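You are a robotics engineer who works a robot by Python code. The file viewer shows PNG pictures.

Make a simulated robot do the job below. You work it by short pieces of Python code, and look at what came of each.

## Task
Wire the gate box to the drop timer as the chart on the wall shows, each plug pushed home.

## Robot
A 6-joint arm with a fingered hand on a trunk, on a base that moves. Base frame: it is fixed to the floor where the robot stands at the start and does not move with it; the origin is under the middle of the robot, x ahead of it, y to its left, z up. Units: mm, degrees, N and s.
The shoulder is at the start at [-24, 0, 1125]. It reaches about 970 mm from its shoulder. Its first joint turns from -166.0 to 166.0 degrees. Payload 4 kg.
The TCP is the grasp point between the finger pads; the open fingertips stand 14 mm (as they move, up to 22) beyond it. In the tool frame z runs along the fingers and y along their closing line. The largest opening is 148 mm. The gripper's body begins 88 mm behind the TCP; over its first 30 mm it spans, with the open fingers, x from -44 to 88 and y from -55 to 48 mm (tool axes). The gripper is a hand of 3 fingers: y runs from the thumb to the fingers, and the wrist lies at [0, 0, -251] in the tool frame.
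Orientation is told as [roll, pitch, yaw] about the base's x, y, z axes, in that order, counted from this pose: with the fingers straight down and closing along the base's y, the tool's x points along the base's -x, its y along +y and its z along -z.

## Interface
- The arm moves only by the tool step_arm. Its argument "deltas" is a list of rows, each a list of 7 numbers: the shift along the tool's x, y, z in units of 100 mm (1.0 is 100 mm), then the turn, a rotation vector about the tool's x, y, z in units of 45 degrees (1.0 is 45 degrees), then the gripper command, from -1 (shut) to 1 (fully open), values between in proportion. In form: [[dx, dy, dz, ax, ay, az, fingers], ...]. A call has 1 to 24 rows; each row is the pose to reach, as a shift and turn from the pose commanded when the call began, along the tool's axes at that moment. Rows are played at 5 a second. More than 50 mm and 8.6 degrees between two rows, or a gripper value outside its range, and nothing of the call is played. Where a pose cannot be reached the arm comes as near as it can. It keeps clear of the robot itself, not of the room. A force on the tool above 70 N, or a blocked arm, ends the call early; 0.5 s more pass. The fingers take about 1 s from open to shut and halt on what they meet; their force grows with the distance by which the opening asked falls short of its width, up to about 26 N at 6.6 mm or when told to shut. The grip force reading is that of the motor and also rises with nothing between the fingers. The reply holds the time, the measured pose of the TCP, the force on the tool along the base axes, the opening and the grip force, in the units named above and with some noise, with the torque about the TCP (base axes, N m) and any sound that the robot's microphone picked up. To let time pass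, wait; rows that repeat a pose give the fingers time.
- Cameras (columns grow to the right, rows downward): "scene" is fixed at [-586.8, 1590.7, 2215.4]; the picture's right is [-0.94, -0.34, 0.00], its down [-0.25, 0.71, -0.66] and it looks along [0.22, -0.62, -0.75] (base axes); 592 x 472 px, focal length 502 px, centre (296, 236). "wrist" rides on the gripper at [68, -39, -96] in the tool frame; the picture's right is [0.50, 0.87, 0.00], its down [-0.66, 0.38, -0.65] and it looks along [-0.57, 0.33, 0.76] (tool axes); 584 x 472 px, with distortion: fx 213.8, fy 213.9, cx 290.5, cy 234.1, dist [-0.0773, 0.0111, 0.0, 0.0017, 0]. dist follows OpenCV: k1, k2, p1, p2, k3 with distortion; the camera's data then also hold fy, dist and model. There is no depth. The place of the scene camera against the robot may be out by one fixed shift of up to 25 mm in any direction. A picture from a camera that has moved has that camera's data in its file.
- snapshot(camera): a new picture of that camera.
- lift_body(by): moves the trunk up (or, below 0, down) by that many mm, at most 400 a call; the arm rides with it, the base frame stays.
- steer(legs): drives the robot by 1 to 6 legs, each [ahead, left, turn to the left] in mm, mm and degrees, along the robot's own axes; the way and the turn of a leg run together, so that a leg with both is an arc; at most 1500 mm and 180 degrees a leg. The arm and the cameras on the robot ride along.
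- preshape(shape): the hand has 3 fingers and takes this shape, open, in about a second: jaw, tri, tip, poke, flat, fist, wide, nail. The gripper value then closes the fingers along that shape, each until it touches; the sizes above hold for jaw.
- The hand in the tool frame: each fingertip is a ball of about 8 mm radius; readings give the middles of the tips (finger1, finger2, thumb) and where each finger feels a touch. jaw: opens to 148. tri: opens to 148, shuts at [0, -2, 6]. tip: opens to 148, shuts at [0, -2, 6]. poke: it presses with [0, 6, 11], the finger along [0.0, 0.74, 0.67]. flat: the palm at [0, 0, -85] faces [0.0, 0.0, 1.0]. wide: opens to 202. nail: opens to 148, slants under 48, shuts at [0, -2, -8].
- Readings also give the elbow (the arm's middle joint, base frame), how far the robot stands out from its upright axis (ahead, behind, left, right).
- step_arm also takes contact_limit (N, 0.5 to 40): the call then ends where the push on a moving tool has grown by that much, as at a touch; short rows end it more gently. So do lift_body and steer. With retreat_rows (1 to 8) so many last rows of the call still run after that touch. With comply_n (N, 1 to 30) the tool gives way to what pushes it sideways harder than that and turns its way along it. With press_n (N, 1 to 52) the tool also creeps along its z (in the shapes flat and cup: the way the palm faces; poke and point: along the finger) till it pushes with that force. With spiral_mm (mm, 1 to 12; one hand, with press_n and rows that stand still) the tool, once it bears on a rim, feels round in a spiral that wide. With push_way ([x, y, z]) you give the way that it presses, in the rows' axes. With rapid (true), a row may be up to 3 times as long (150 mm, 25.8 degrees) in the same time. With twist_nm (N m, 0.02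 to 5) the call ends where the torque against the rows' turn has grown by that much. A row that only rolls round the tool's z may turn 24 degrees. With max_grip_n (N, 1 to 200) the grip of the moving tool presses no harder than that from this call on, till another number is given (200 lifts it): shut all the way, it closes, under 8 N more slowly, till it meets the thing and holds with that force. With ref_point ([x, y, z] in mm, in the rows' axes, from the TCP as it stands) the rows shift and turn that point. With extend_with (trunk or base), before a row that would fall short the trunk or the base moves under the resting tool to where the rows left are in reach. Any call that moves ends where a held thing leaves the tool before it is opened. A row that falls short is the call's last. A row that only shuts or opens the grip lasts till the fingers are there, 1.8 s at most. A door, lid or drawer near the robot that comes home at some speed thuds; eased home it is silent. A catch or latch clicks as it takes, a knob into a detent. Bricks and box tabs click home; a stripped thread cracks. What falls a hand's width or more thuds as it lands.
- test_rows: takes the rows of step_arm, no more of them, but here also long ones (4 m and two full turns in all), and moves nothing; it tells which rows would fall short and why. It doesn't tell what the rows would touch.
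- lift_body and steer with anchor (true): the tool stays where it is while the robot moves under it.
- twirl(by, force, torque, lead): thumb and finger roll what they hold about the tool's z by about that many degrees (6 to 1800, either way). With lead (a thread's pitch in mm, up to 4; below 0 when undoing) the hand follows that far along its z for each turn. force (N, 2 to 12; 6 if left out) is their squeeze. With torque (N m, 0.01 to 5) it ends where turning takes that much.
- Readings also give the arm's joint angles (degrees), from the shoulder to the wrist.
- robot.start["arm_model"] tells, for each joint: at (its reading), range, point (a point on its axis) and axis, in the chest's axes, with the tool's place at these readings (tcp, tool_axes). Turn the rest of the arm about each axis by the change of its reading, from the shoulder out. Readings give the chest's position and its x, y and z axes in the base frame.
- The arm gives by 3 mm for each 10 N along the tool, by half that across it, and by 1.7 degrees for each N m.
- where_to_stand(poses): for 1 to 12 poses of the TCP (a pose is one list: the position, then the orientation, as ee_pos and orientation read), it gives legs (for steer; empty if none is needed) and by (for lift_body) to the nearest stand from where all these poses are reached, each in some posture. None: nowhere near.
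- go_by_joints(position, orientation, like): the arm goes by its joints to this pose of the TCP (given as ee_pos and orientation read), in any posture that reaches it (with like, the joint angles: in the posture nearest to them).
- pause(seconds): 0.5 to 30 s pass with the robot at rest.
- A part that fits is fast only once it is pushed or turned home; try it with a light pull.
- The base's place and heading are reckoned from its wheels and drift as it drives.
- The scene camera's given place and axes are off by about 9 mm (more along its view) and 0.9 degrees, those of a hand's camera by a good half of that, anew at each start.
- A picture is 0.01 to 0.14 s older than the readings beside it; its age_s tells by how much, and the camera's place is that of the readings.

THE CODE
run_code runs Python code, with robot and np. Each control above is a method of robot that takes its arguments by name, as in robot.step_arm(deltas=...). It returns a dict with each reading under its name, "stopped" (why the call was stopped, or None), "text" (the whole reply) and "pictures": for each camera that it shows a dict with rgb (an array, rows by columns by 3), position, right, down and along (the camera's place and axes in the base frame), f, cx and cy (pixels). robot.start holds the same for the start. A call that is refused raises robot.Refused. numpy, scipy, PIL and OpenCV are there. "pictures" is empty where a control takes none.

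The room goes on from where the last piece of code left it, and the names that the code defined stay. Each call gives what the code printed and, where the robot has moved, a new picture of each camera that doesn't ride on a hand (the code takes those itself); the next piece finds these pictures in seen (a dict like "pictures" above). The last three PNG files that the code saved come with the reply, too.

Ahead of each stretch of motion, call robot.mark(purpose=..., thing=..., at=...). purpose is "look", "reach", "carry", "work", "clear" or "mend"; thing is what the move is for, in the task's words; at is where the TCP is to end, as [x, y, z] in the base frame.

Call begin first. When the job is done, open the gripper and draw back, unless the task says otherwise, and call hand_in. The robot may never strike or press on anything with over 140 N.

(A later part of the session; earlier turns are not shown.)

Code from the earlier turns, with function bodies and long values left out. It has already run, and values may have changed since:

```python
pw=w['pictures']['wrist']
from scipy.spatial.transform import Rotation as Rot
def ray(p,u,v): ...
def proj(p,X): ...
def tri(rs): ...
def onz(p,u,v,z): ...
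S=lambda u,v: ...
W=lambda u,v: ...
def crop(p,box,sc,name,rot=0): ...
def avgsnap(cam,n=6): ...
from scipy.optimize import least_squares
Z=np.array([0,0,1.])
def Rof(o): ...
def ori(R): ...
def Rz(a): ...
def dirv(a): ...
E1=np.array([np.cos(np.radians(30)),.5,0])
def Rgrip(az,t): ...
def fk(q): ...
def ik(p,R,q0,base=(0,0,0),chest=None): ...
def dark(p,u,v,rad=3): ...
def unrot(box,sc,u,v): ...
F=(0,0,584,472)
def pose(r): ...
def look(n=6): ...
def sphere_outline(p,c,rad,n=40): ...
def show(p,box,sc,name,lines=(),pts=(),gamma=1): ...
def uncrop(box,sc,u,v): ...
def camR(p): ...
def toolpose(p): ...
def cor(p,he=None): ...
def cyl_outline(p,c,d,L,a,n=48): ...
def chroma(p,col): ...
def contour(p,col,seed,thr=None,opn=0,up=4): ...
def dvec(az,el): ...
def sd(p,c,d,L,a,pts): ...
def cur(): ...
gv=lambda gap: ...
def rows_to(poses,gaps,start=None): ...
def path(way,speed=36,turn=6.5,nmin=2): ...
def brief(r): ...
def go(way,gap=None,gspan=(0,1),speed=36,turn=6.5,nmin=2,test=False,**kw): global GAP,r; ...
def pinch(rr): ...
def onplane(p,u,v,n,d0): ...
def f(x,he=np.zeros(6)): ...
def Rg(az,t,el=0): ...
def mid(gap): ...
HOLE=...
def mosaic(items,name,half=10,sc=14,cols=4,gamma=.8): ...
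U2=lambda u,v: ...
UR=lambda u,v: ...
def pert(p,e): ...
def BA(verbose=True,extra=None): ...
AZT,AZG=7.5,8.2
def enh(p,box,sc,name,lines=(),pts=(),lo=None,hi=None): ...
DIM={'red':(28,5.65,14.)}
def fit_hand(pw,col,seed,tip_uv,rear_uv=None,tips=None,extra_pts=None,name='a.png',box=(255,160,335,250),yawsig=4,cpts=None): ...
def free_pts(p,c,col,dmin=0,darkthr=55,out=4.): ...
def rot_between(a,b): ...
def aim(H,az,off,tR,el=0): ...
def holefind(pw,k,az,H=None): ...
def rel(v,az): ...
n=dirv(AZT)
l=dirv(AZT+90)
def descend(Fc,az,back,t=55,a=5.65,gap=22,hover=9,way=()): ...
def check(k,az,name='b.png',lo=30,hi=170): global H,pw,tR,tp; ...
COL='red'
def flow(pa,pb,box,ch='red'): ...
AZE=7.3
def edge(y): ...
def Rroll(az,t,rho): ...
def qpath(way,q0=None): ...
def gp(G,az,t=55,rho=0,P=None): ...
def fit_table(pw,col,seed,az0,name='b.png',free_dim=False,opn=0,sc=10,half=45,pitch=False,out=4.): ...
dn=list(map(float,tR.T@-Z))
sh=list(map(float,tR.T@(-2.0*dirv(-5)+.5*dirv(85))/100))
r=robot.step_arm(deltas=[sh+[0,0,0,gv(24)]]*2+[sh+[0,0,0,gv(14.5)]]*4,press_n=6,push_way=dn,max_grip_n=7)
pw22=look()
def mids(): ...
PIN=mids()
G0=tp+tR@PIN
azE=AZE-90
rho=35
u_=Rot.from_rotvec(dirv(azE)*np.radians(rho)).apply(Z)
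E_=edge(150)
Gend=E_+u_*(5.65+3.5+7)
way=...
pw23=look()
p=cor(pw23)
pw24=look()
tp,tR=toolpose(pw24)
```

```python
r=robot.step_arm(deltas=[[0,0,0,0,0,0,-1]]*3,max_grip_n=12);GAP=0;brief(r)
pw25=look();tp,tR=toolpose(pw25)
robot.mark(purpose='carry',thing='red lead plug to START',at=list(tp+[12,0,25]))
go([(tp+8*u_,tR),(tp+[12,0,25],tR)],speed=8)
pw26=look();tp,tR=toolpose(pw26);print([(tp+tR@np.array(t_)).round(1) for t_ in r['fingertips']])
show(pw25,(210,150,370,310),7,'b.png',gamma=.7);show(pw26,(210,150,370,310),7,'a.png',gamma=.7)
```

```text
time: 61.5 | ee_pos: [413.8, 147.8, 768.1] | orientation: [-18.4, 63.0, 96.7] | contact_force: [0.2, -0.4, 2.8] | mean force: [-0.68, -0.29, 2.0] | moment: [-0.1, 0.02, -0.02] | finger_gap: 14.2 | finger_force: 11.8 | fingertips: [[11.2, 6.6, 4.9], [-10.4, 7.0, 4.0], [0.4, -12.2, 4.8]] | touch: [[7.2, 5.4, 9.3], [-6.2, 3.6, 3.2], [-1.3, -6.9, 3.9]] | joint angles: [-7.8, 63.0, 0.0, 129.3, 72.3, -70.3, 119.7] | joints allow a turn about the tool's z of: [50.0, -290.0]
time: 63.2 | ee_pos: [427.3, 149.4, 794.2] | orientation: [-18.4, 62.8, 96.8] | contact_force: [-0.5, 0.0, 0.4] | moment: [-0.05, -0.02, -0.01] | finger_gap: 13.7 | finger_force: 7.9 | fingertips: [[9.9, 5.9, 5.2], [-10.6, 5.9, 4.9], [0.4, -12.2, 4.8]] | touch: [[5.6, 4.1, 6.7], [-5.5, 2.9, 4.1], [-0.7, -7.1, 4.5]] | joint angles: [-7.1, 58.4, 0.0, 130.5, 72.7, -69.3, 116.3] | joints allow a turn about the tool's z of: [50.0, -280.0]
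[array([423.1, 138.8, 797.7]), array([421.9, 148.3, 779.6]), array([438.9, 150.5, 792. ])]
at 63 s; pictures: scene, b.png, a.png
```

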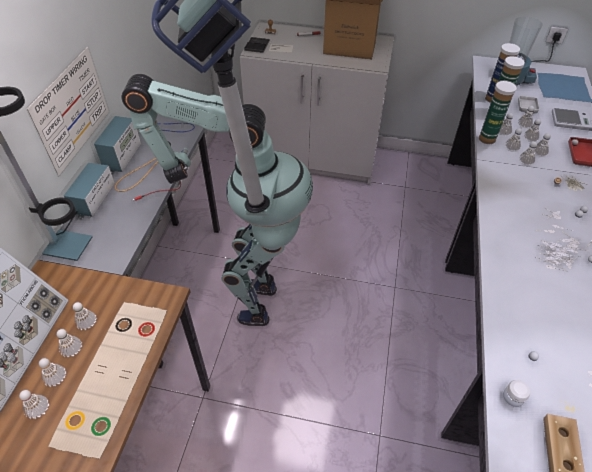

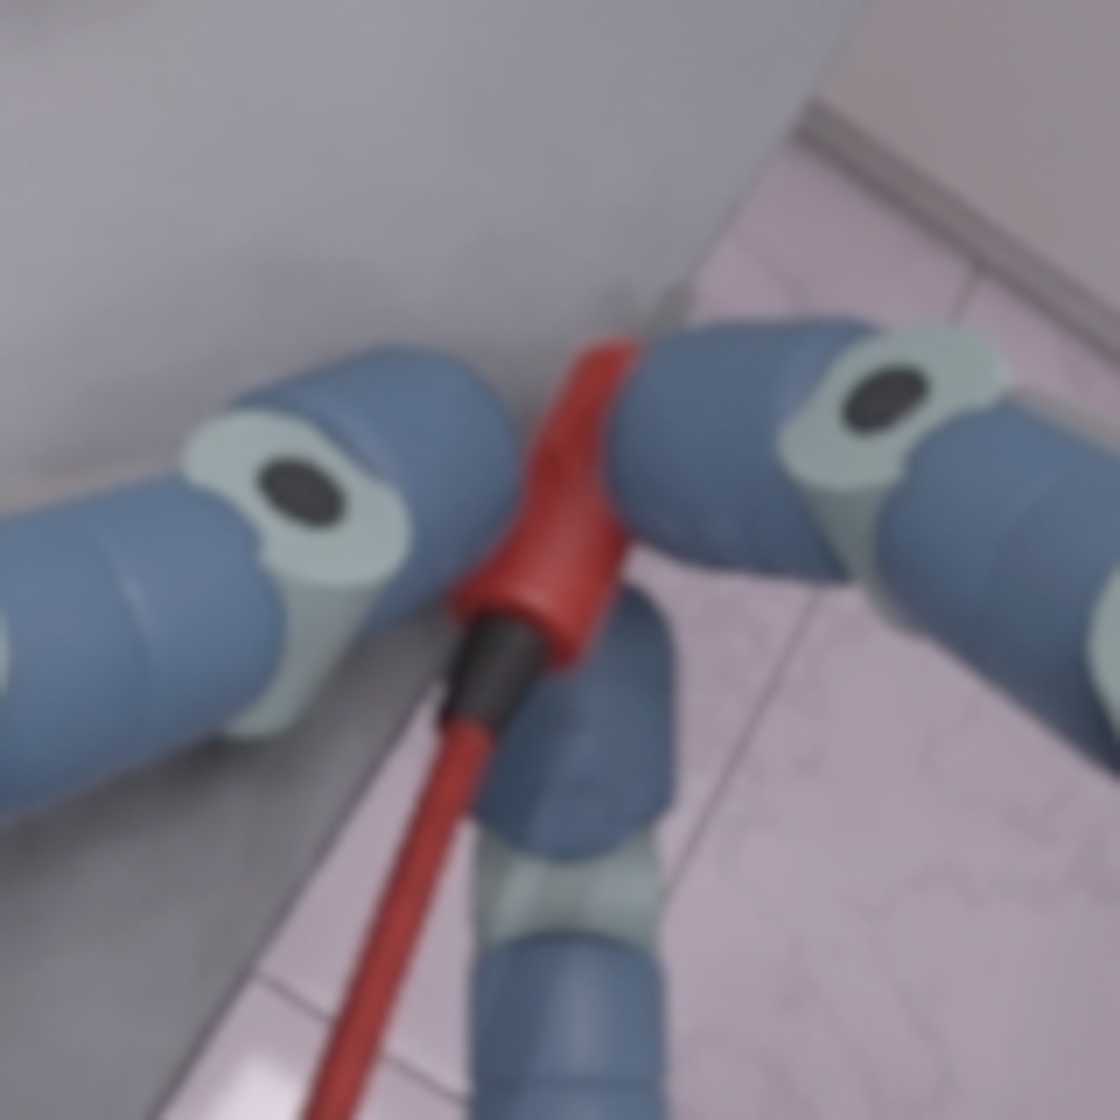

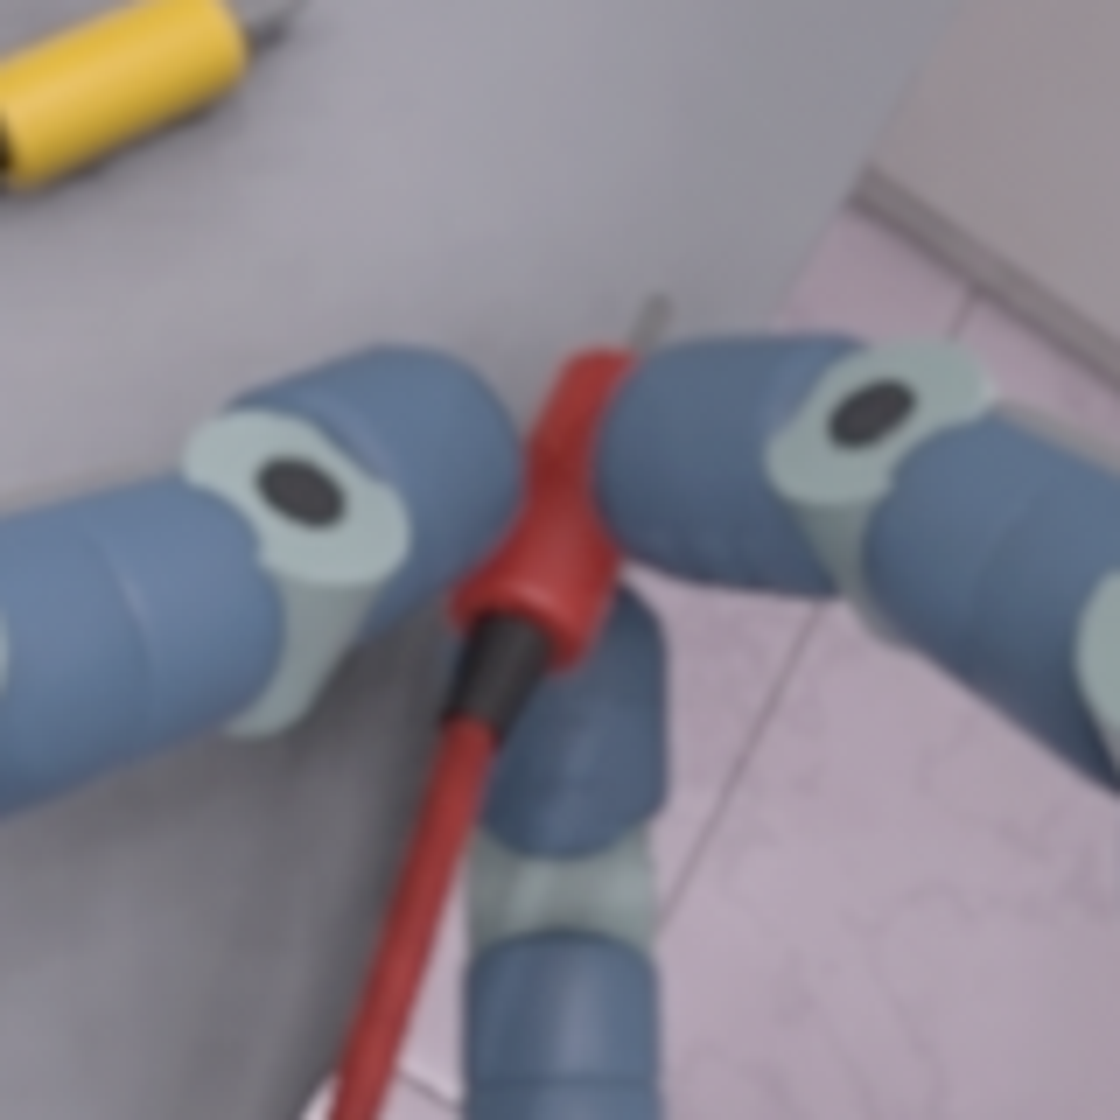

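```python
def fit3(pw,col,seeds,tip_uv=None,rear_uv=None,extra=None,name='a.png',box=(255,170,335,265),rr=None,el0=68,use=(0,1,2),sc=12,auto=True):
    rr=rr or r;p=cor(pw);tp,tR=toolpose(pw);L,a,PL=DIM[col];T=np.array(rr['fingertips'])
    c=np.concatenate([free_pts(pw,contour(pw,col,s_),col) for s_ in seeds]) if auto else np.zeros((0,2))
    if extra is not None: c=np.r_[c,np.repeat(extra,3,0)]
    E2=np.cross(Z,E1)
    def geo(x):
        t=np.radians(x[3]);d=np.sin(t)*Z+np.cos(t)*E1+np.radians(x[4])*E2;return x[:3],d/np.linalg.norm(d)
    def f(x):
        Ft,dt=geo(x);Fc,d=tp+tR@Ft,tR@dt;res=[sd(p,Fc-L/2*d,d,L,a,c)/.35*np.sqrt(14/len(c))]
        if tip_uv is not None: res.append((proj(p,Fc+PL*d)[0]-tip_uv)/.4)
        if rear_uv is not None:
            Rc=Fc-L*d;w=p['position']-Rc;w-=d*(w@d);w/=np.linalg.norm(w);q=proj(p,np.array([Rc+w*(a-.7),Rc+w*(a-.7)+d]));e=q[1]-q[0];e/=np.linalg.norm(e)
            res.append([(q[0]-rear_uv)@e/.7])
        res.append([(np.linalg.norm(np.cross(T[i]-Ft,dt))-a-x[5])/.7 for i in use]+[(x[5]-6)/.8]);return np.concatenate(res)
    s=least_squares(f,np.r_[T.mean(0)+15*geo([0,0,0,el0,0])[1],el0,0,6],loss='soft_l1',f_scale=2);x=s.x;Ft,dt=geo(x);sg=np.sqrt(np.diag(np.linalg.inv(s.jac.T@s.jac)))
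    print('x',x,'sig',sg,'tips behind front',(Ft-T)@dt,'res',s.fun[-7:])
    Fc,d=tp+tR@Ft,tR@dt
    show(pw,box,sc,name,[cyl_outline(p,Fc-L/2*d,d,L,a)[0],proj(p,np.array([Fc,Fc+PL*d]))],pts=c[::3],gamma=.7)
    return Ft+PL*dt,dt
pw26=look(14);enh(pw26,(260,180,320,260),13,'b.png',lo=15,hi=170)
B7=(210,150)
tipT,dT=fit3(pw26,'red',[uncrop(B7,7,560,500)],np.array(uncrop(B7,7,662,292)),None,np.array([uncrop(B7,7,*q) for q in[(453,603),(462,585),(456,620),(612,595),(598,625),(585,652),(568,668)]]))
print(tipT,dT)
```

```text
x [ 5.49  2.47 22.19 68.11 -1.48  5.91] sig [0.3  0.19 0.51 0.68 0.63 0.36] tips behind front [13.72 20.88 20.25] res [-0.46 -0.97  0.65 -0.12  0.01  0.01 -0.12]
[10.19  4.77 35.17] [0.34 0.16 0.93]
at 63 s; pictures: b.png, a.png
```

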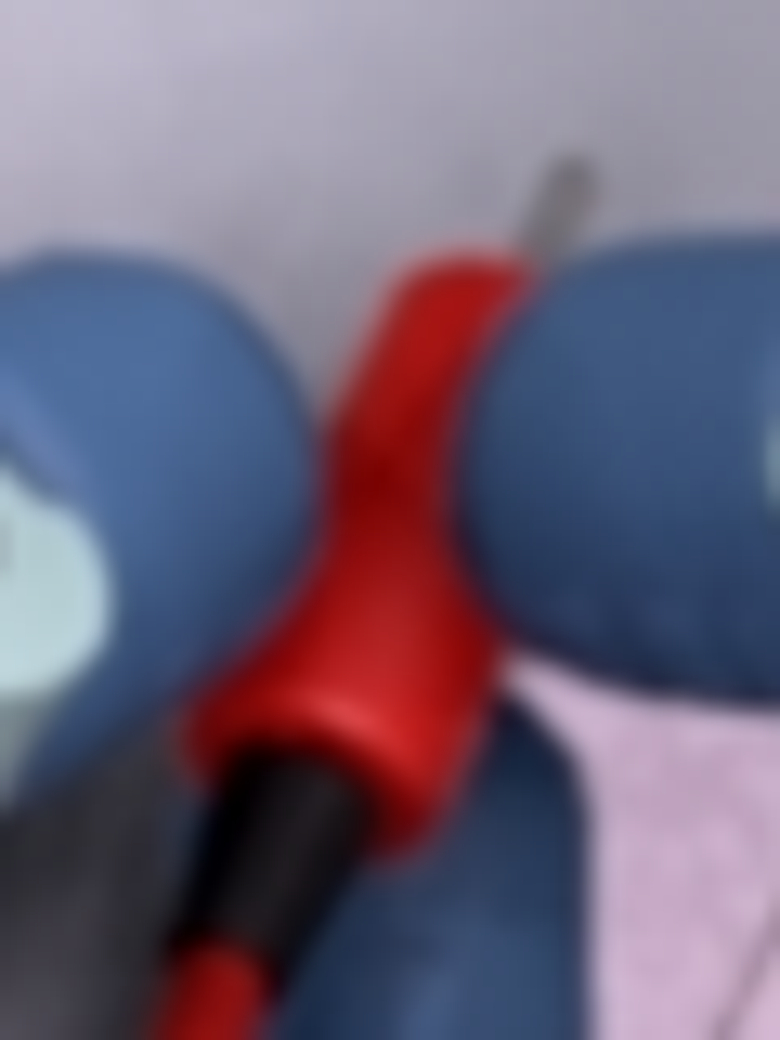

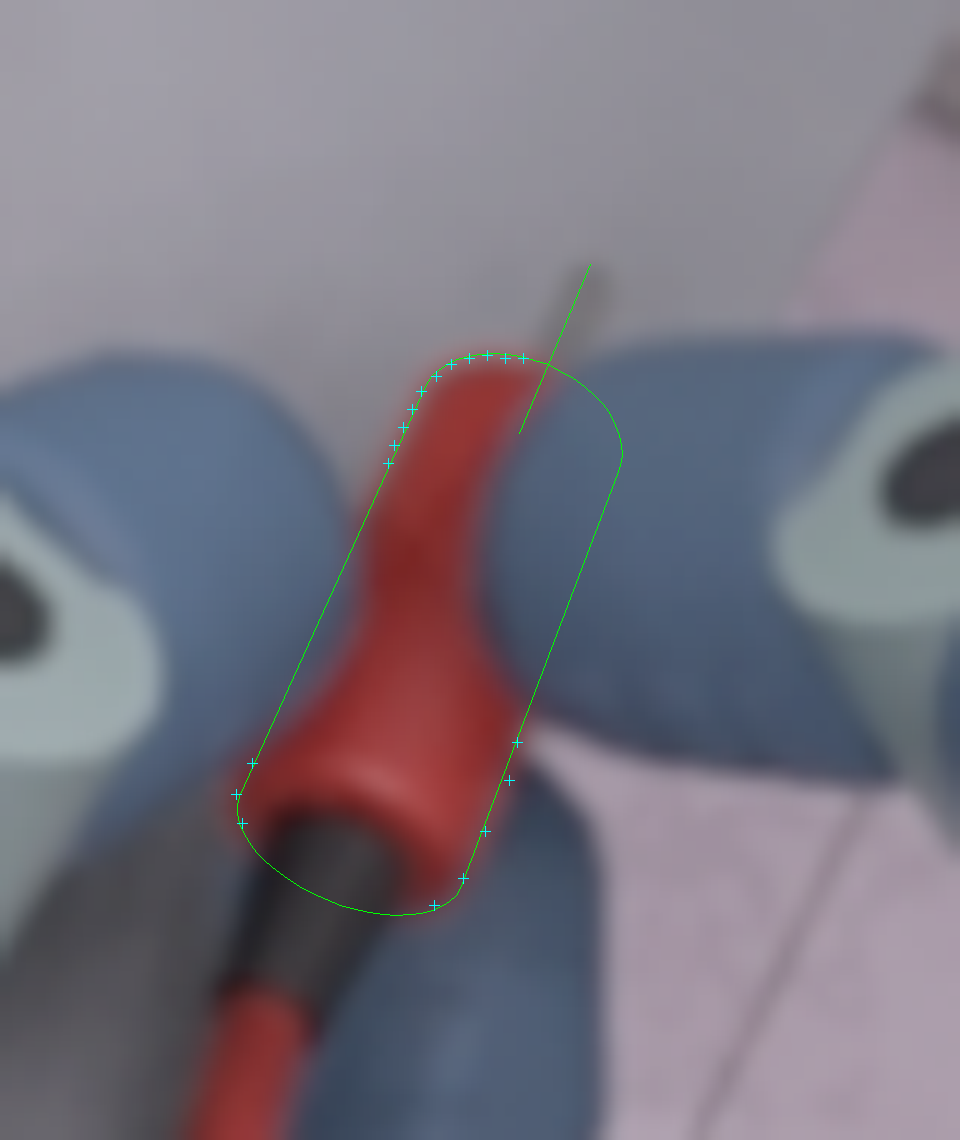

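```python
def teff(): return np.degrees(np.arctan2(dT[2],dT@E1))
def plugpose(T,az,rho=0,el=0):
    R=Rroll(az,teff(),rho);R=rot_between(R@dT,dvec(az,el))@R;return (np.array(T,float)-R@tipT,R)
H=HOLE['START'].copy();H[2]=797.8;print(H,tp+tR@tipT)
way=[plugpose([475,125,800],-65,22),plugpose([560,190,808],-28,6),plugpose(H-30*n+[0,-5,3],2),plugpose(H-6*n,AZT)]
go(way,speed=32,test=True)
robot.mark(purpose='carry',thing='red lead plug to START',at=list(way[-1][0]))
go(way,speed=32)
check('START',AZT)
```

```text
[640.25 253.67 797.8 ] [436.54 115.1  785.1 ]
17 every row is in reach
fingertips at the last pose, as now bent (base frame): [[608.0, 247.0, 811.0], [602.0, 235.0, 794.0], [600.0, 256.0, 794.0]]
time: 67.0 | ee_pos: [597.9, 246.7, 800.7] | orientation: [51.9, 53.6, -116.6] | contact_force: [0.5, 0.2, -0.5] | moment: [0.0, -0.02, -0.03] | finger_gap: 12.3 | finger_force: 8.4 | fingertips: [[9.9, 5.9, 5.2], [-10.6, 5.9, 4.9], [0.4, -12.2, 4.8]] | touch: [[5.5, 1.9, 6.7], [-6.0, 3.1, 4.3], [-1.3, -6.4, 3.7]] | joint angles: [14.9, 59.3, 0.0, 124.8, -11.0, -80.1, 59.6] | joints allow a turn about the tool's z of: [110.0, -230.0]
hole [640.13 254.57 798.16] [305.64 182.39] tip-hole [-6.33 -2.62 -1.06] tip px [303.76 191.55]
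at 67 s; pictures: scene, b.png
```

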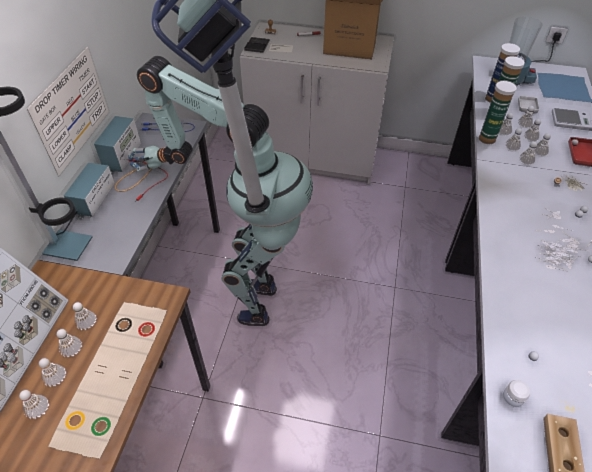

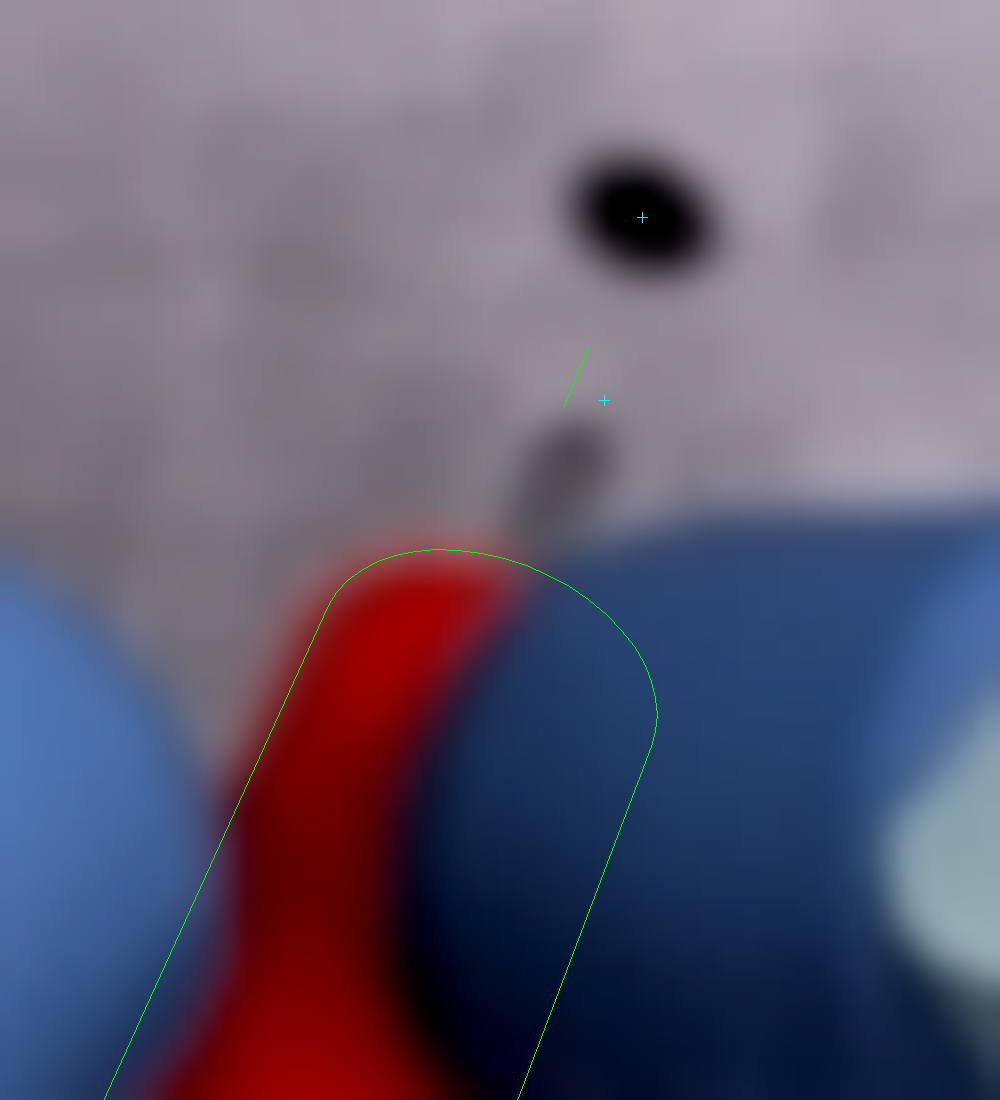

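```python
E2=np.cross(Z,E1)
def upd_tip(uv,pw_=None):
    global tipT,dT
    pw_=pw_ or pw;p=cor(pw_);tp,tR=toolpose(pw_);nn=tR@E2;X=onplane(p,*uv,nn,(tp+tR@tipT)@nn);new=tR.T@(X-tp)
    piv=tipT-(DIM[COL][2]+18)*dT;d=new-piv;dT=d/np.linalg.norm(d);print('tip moved',new-tipT,'teff %.1f'%teff());tipT=new
def px(u,v,tip): return uncrop((round(tip[0])-30,round(tip[1])-20),20,u,v)
upd_tip(px(588,420,(303.76,191.55)))
print(rel(tp+tR@tipT-H,AZT))
w1=aim(H,AZT,3,tR);w2=aim(H,AZT,-6,tR)
robot.mark(purpose='work',thing='red lead plug into START',at=list(aim(H,AZT,-14,tR)[0]))
go([w1],speed=2,nmin=3)
check('START',AZT)
```

```text
tip moved [-0.59 -0.34 -0.72] teff 68.8
[-7.25 -2.59 -1.43]
time: 68.1 | ee_pos: [603.0, 249.1, 802.7] | orientation: [51.8, 53.7, -116.6] | contact_force: [-1.0, -0.1, 0.2] | moment: [0.01, 0.01, -0.01] | finger_gap: 12.6 | finger_force: 8.5 | fingertips: [[9.9, 5.9, 5.2], [-10.6, 5.9, 4.9], [0.4, -12.2, 4.8]] | touch: [[4.8, 2.8, 7.6], [-6.1, 3.1, 3.6], [-1.2, -7.0, 4.7]] | joint angles: [14.6, 59.0, 0.0, 124.3, -10.7, -79.3, 59.8] | joints allow a turn about the tool's z of: [110.0, -230.0]
hole [640.22 253.88 797.99] [303.04 189.18] tip-hole [-2.63 -0.85  0.25] tip px [302.93 192.53]
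at 68 s; pictures: scene, b.png
```

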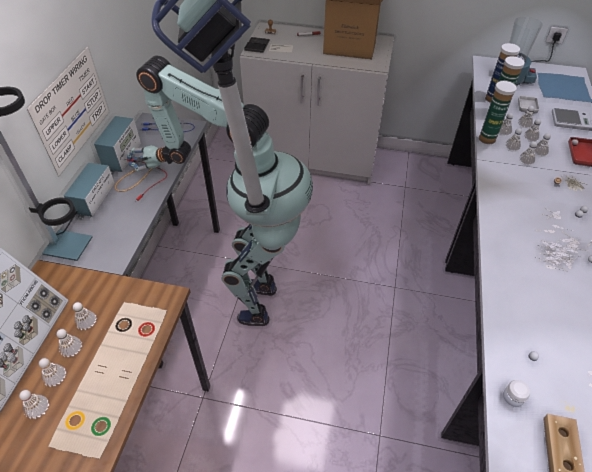

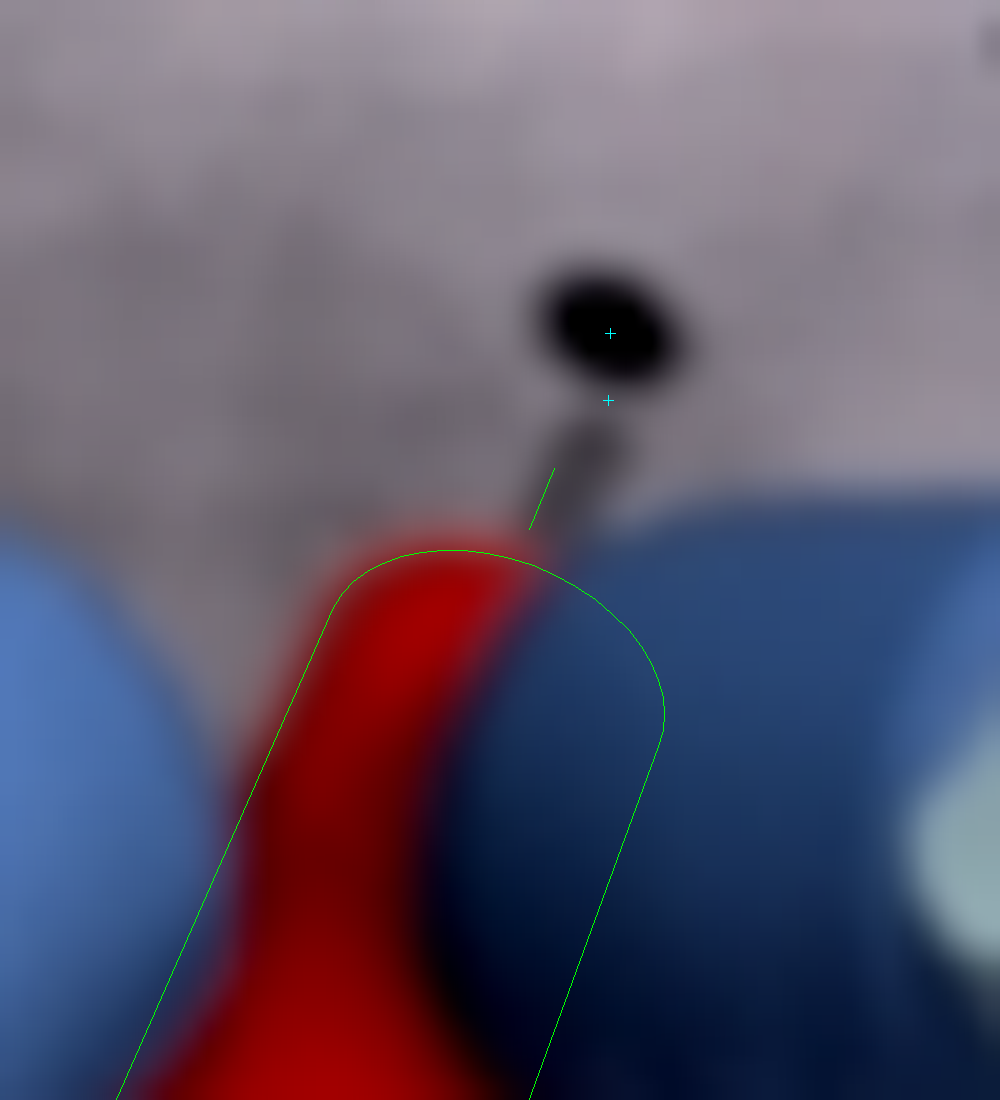

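```python
def feed(off0,off1,az,speed=.9,limit=2.,**kw):
    tp,tR=cur();ways=[(H-o*dirv(az)-tR@tipT,tR) for o in(off0,off1) if o is not None]
    go(ways,speed=speed,contact_limit=limit,**kw)
def after(az,name='b.png'):
    global pw,tp,tR
    pw=look(10);tp,tR=toolpose(pw);p=cor(pw);T=tp+tR@tipT;print('tip-hole',rel(T-H,az));L,a,PL=DIM[COL];u,v=np.round(proj(p,T)[0]).astype(int)
    enh(pw,(u-45,v-20,u+25,v+65),12,name,lo=15,hi=175,pts=[proj(p,H)[0]],lines=[cyl_outline(p,tp+tR@(tipT-(PL+L/2)*dT),tR@dT,L,a)[0]])
feed(1.5,-7,AZT);after(AZT)
```

```text
time: 70.6 | ee_pos: [607.3, 251.4, 803.0] | orientation: [52.0, 53.6, -116.7] | contact_force: [-0.3, 1.0, 0.2] | moment: [0.01, 0.01, -0.02] | finger_gap: 12.2 | finger_force: 9.1 | fingertips: [[9.7, 5.8, 6.1], [-10.6, 5.9, 4.9], [0.4, -12.2, 4.8]] | touch: [[6.7, 2.9, 6.7], [-6.2, 2.6, 4.8], [-0.1, -7.3, 5.1]] | joint angles: [14.2, 58.9, 0.0, 123.5, -10.4, -78.5, 60.0] | joints allow a turn about the tool's z of: [110.0, -230.0] | stopped in row 10: the force on the tool changed by as much as was asked; the commanded pose now lies on the row's line, as far along as the tool got
tip-hole [3.54 0.11 0.06]
at 71 s; pictures: scene, b.png
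```

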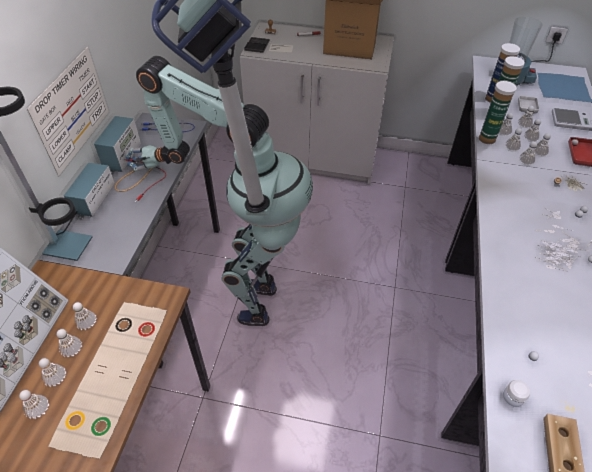

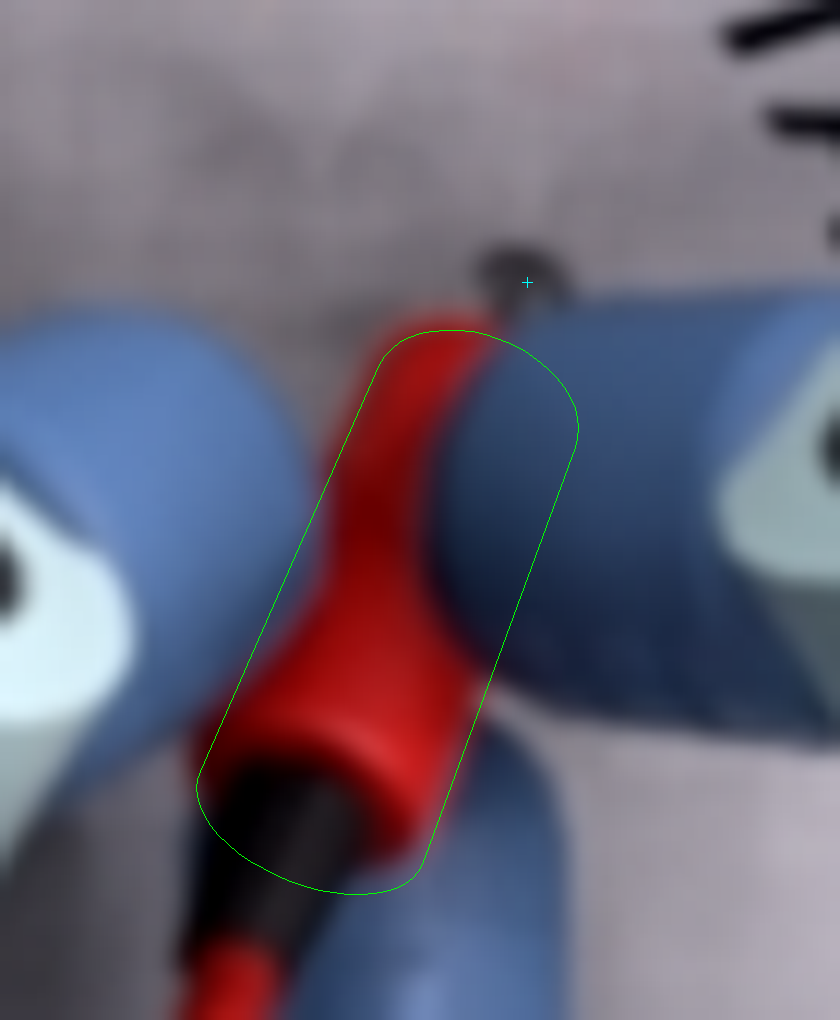

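```python
tp,tR=cur()
go([(tp+13*n,tR)],speed=1.5,contact_limit=8);after(AZT)
```

```text
time: 73.1 | ee_pos: [613.0, 251.4, 802.8] | orientation: [52.0, 53.6, -116.7] | contact_force: [-3.2, -1.0, 1.0] | moment: [0.01, -0.05, 0.01] | finger_gap: 13.0 | finger_force: 11.3 | fingertips: [[9.8, 4.9, 4.1], [-11.0, 5.2, 5.0], [0.4, -12.2, 4.8]] | touch: [[5.5, 3.0, 5.5], [-5.5, 3.2, 4.4], [-0.6, -7.7, 3.7]] | joint angles: [13.9, 58.8, 0.0, 122.6, -10.1, -77.5, 60.2] | joints allow a turn about the tool's z of: [110.0, -230.0] | stopped in row 10: the force on the tool changed by as much as was asked; the commanded pose now lies on the row's line, as far along as the tool got
tip-hole [9.05 1.52 2.09]
at 73 s; pictures: scene, b.png
```

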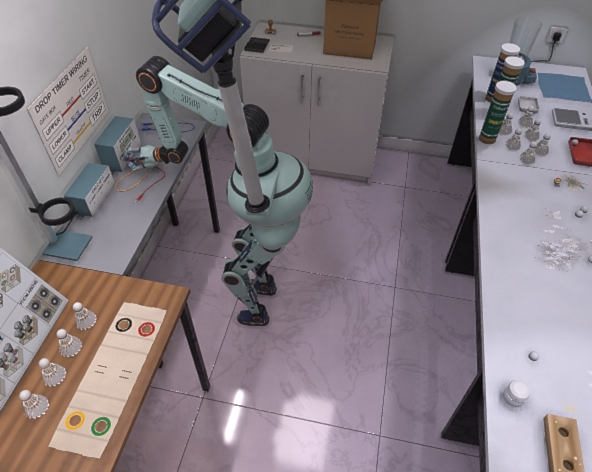

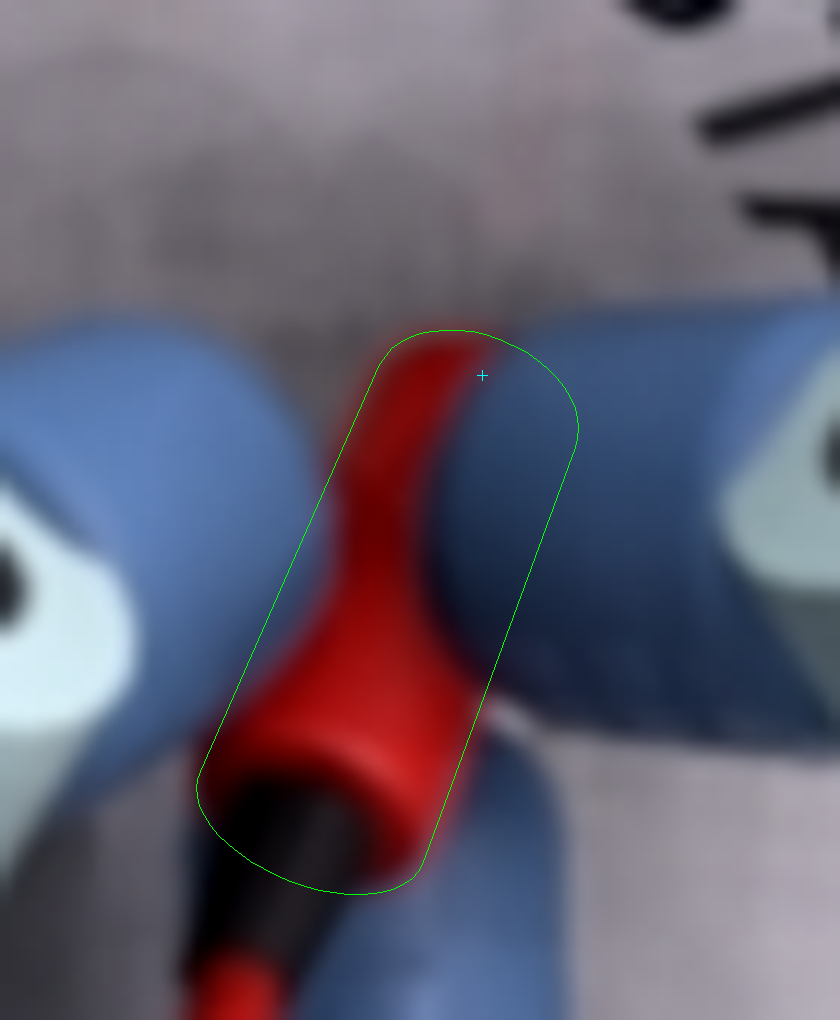

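```python
tp,tR=cur();print(tp,ori(tR));fw=list(map(float,tR.T@n));sh=list(map(float,tR.T@(-.7*l-1.0*Z)/100))
r=robot.step_arm(deltas=[sh+[0,0,0,-1]]*7,press_n=15,push_way=fw,max_grip_n=22);brief(r);after(AZT)
```

```text
[613.35 252.06 802.92] [  51.82   53.61 -116.7 ]
time: 75.0 | ee_pos: [619.0, 251.6, 803.7] | orientation: [52.1, 53.7, -116.5] | contact_force: [-9.3, -0.6, 3.7] | mean force: [-10.06, -0.93, 3.91] | moment: [0.02, -0.09, -0.02] | finger_gap: 13.6 | finger_force: 22.0 | fingertips: [[9.8, 4.9, 4.1], [-10.9, 4.7, 3.6], [0.2, -10.9, 3.6]] | touch: [[6.1, 3.7, 8.2], [-5.9, 2.8, 3.3], [-1.5, -6.2, 4.5]] | joint angles: [13.8, 58.9, 0.0, 121.6, -10.0, -76.6, 60.3] | joints allow a turn about the tool's z of: [110.0, -230.0] | heard: snap
tip-hole [14.64  1.91  1.31]
at 75 s; pictures: scene, b.png
```

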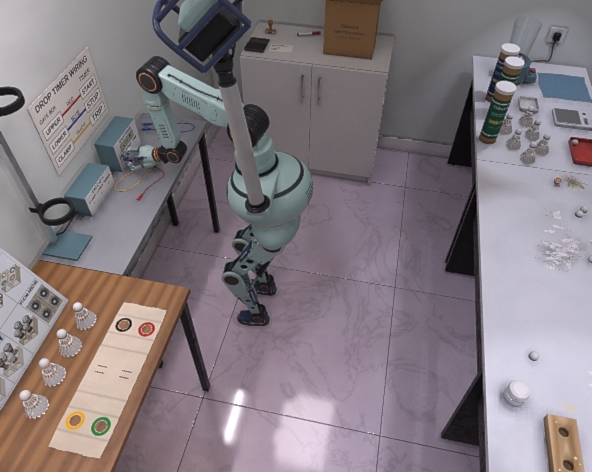

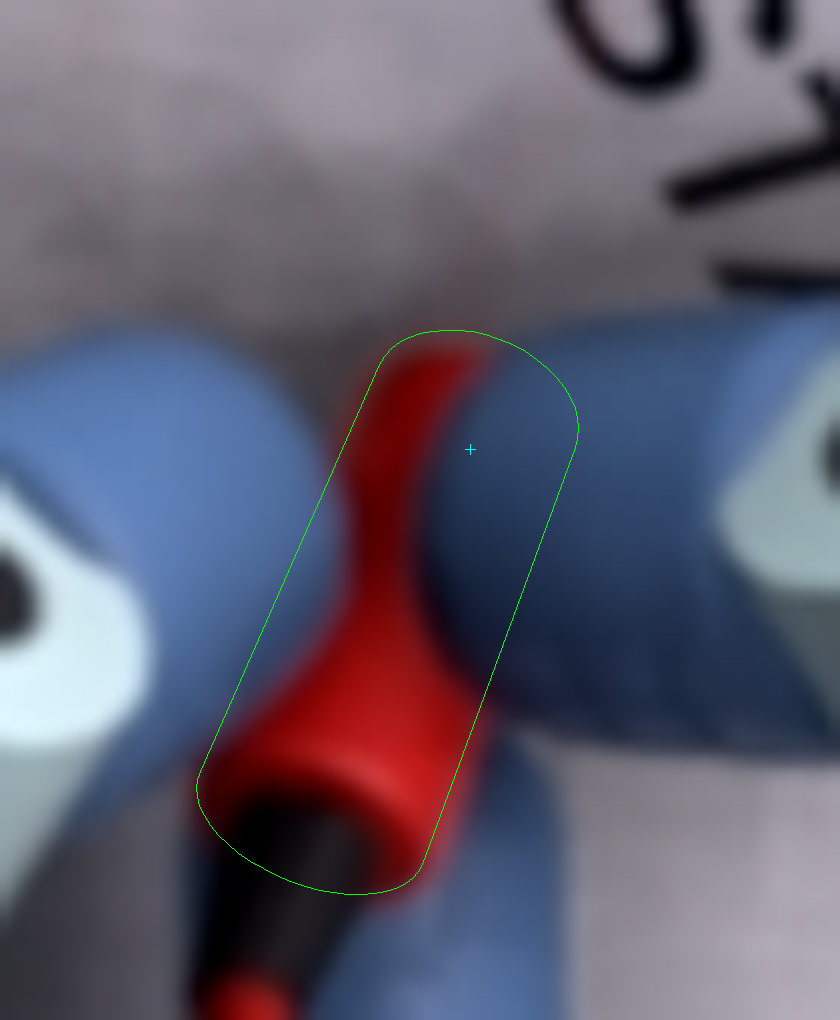

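```python
r=robot.step_arm(deltas=[[0,0,0,0,0,0,-1]]*4,press_n=15,push_way=fw);brief(r);after(AZT,'a.png');pwa=pw
robot.mark(purpose='work',thing='light pull on the red plug in START',at=list(tp-5*n))
r=robot.step_arm(deltas=[[0,0,0,0,0,0,-1]]*6,press_n=3,push_way=[-v for v in fw]);brief(r);after(AZT)
```

```text
time: 76.3 | ee_pos: [619.7, 252.3, 802.6] | orientation: [52.0, 53.8, -116.5] | contact_force: [-14.1, -1.6, 3.3] | mean force: [-13.33, -1.57, 4.03] | moment: [0.01, -0.12, 0.03] | finger_gap: 13.7 | finger_force: 22.1 | fingertips: [[9.8, 4.9, 4.1], [-10.9, 4.7, 3.6], [0.2, -10.9, 3.6]] | touch: [[5.7, 4.2, 8.4], [-7.4, 3.3, 3.3], [-0.7, -5.8, 4.1]] | joint angles: [13.8, 58.9, 0.0, 121.4, -10.1, -76.4, 60.4] | joints allow a turn about the tool's z of: [110.0, -230.0]
tip-hole [14.82  0.97  1.73]
time: 78.0 | ee_pos: [618.8, 251.8, 802.5] | orientation: [52.4, 53.8, -116.1] | contact_force: [3.6, 1.3, 3.0] | mean force: [2.68, 0.22, 2.58] | moment: [0.02, -0.09, 0.0] | finger_gap: 13.7 | finger_force: 22.4 | fingertips: [[9.8, 4.9, 4.1], [-9.5, 5.7, 3.6], [0.2, -10.9, 3.6]] | touch: [[5.4, 4.2, 8.2], [-5.7, 3.8, 3.1], [-1.0, -6.1, 4.4]] | joint angles: [13.9, 59.1, 0.0, 121.8, -10.2, -77.3, 60.2] | joints allow a turn about the tool's z of: [110.0, -230.0]
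tip-hole [14.83 -1.08  1.74]
at 78 s; pictures: scene, a.png, b.png
```

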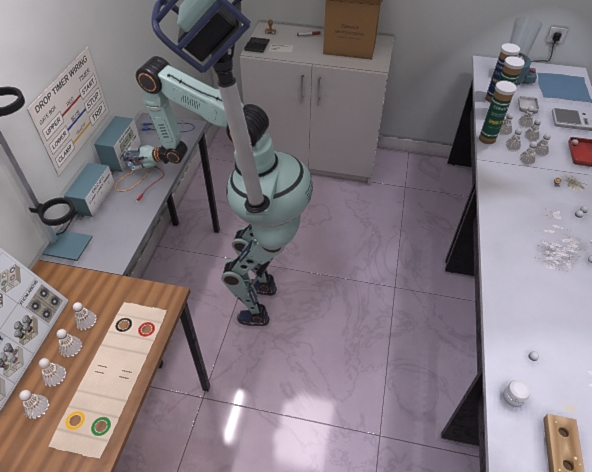

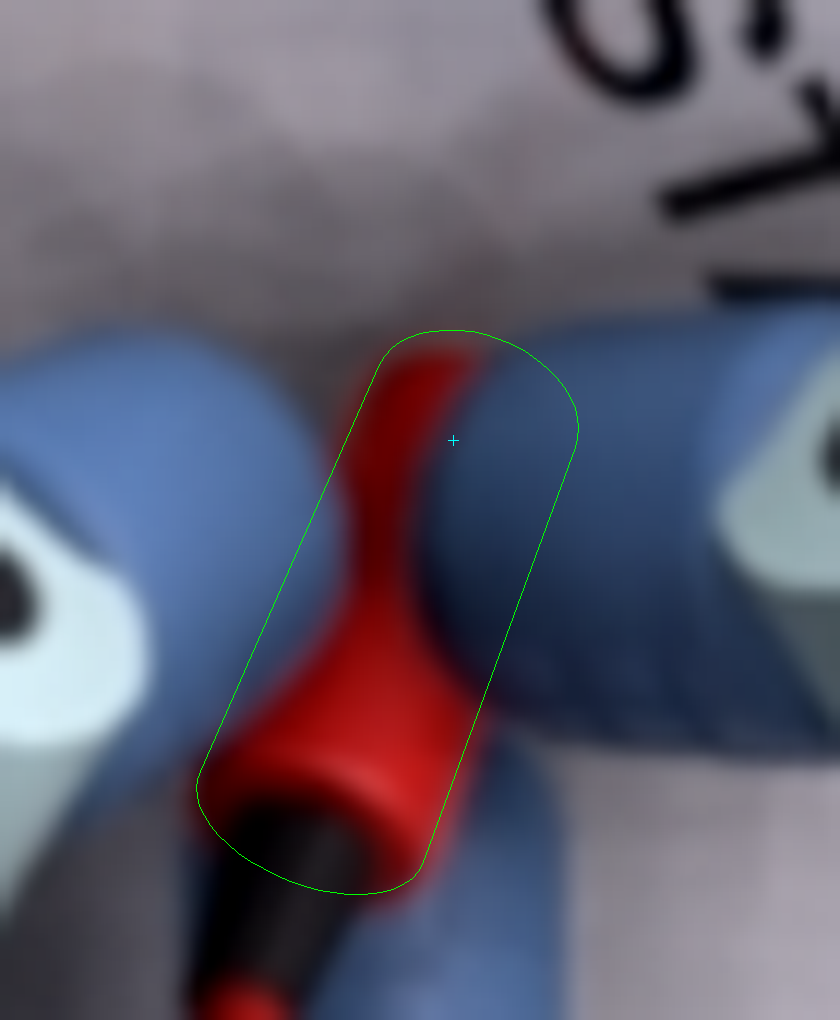

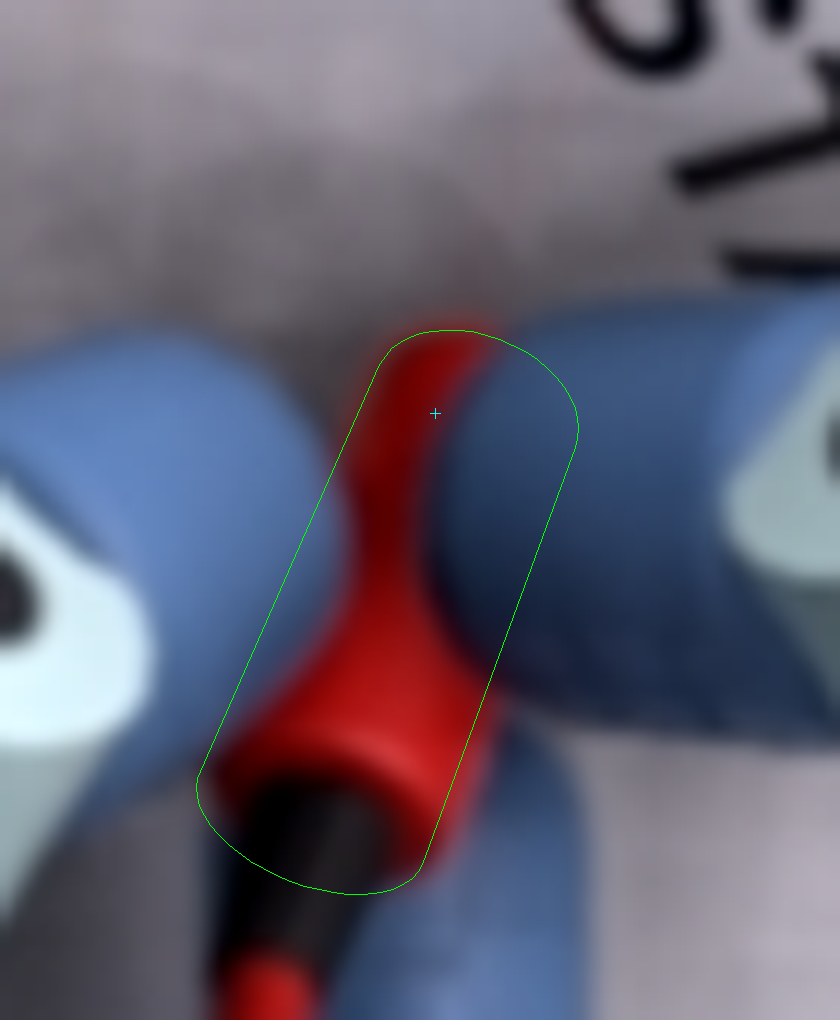

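```python
def release(az,then=(),gap=28,speed=25):
    global GAP,r
    tp,tR=cur();n_=dirv(az)
    r=robot.step_arm(deltas=[[0,0,0,0,0,0,gv(gap-3)]],max_grip_n=7);GAP=gap-3;brief(r)
    tp,tR=cur()
    go([(tp-5*n_+6*Z,tR),(tp-14*n_+34*Z,tR)]+list(then),gap=gap+3,gspan=(0,.3),speed=speed,nmin=4)
robot.mark(purpose='clear',thing='red lead plug in START',at=list(tp-20*n+45*Z))
release(AZT,speed=12)
pw27=look();tp,tR=toolpose(pw27);p=cor(pw27);Hs=H.copy()
show(pw27,(190,130,350,290),7,'a.png',[cyl_outline(p,H-14*n,n,28,5.65)[0]],gamma=.7);show(pw27,F,2,'b.png')
ps2=avgsnap('scene');crop(ps2,(100,120,190,230),10,'c.png')
```

```text
time: 79.7 | ee_pos: [618.9, 251.8, 802.5] | orientation: [52.4, 53.8, -116.1] | contact_force: [-0.5, 0.0, -0.1] | mean force: [0.17, 0.01, 0.3] | moment: [-0.01, -0.03, -0.01] | finger_gap: 24.2 | finger_force: 0.1 | fingertips: [[16.8, 9.8, 5.7], [-17.0, 10.5, 5.6], [0.6, -19.7, 6.1]] | joint angles: [13.9, 59.1, 0.0, 121.8, -10.2, -77.3, 60.2] | joints allow a turn about the tool's z of: [110.0, -230.0]
time: 81.2 | ee_pos: [602.9, 250.8, 834.4] | orientation: [52.4, 53.8, -116.1] | contact_force: [0.2, -1.1, 0.5] | moment: [0.02, 0.0, -0.01] | finger_gap: 31.3 | finger_force: 0.1 | fingertips: [[19.9, 12.5, 5.5], [-20.0, 11.2, 6.5], [0.1, -22.2, 6.0]] | joint angles: [14.6, 53.8, 0.0, 127.6, -10.8, -77.8, 60.1] | joints allow a turn about the tool's z of: [110.0, -230.0]
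at 81 s; pictures: scene, a.png, b.png, c.png
```

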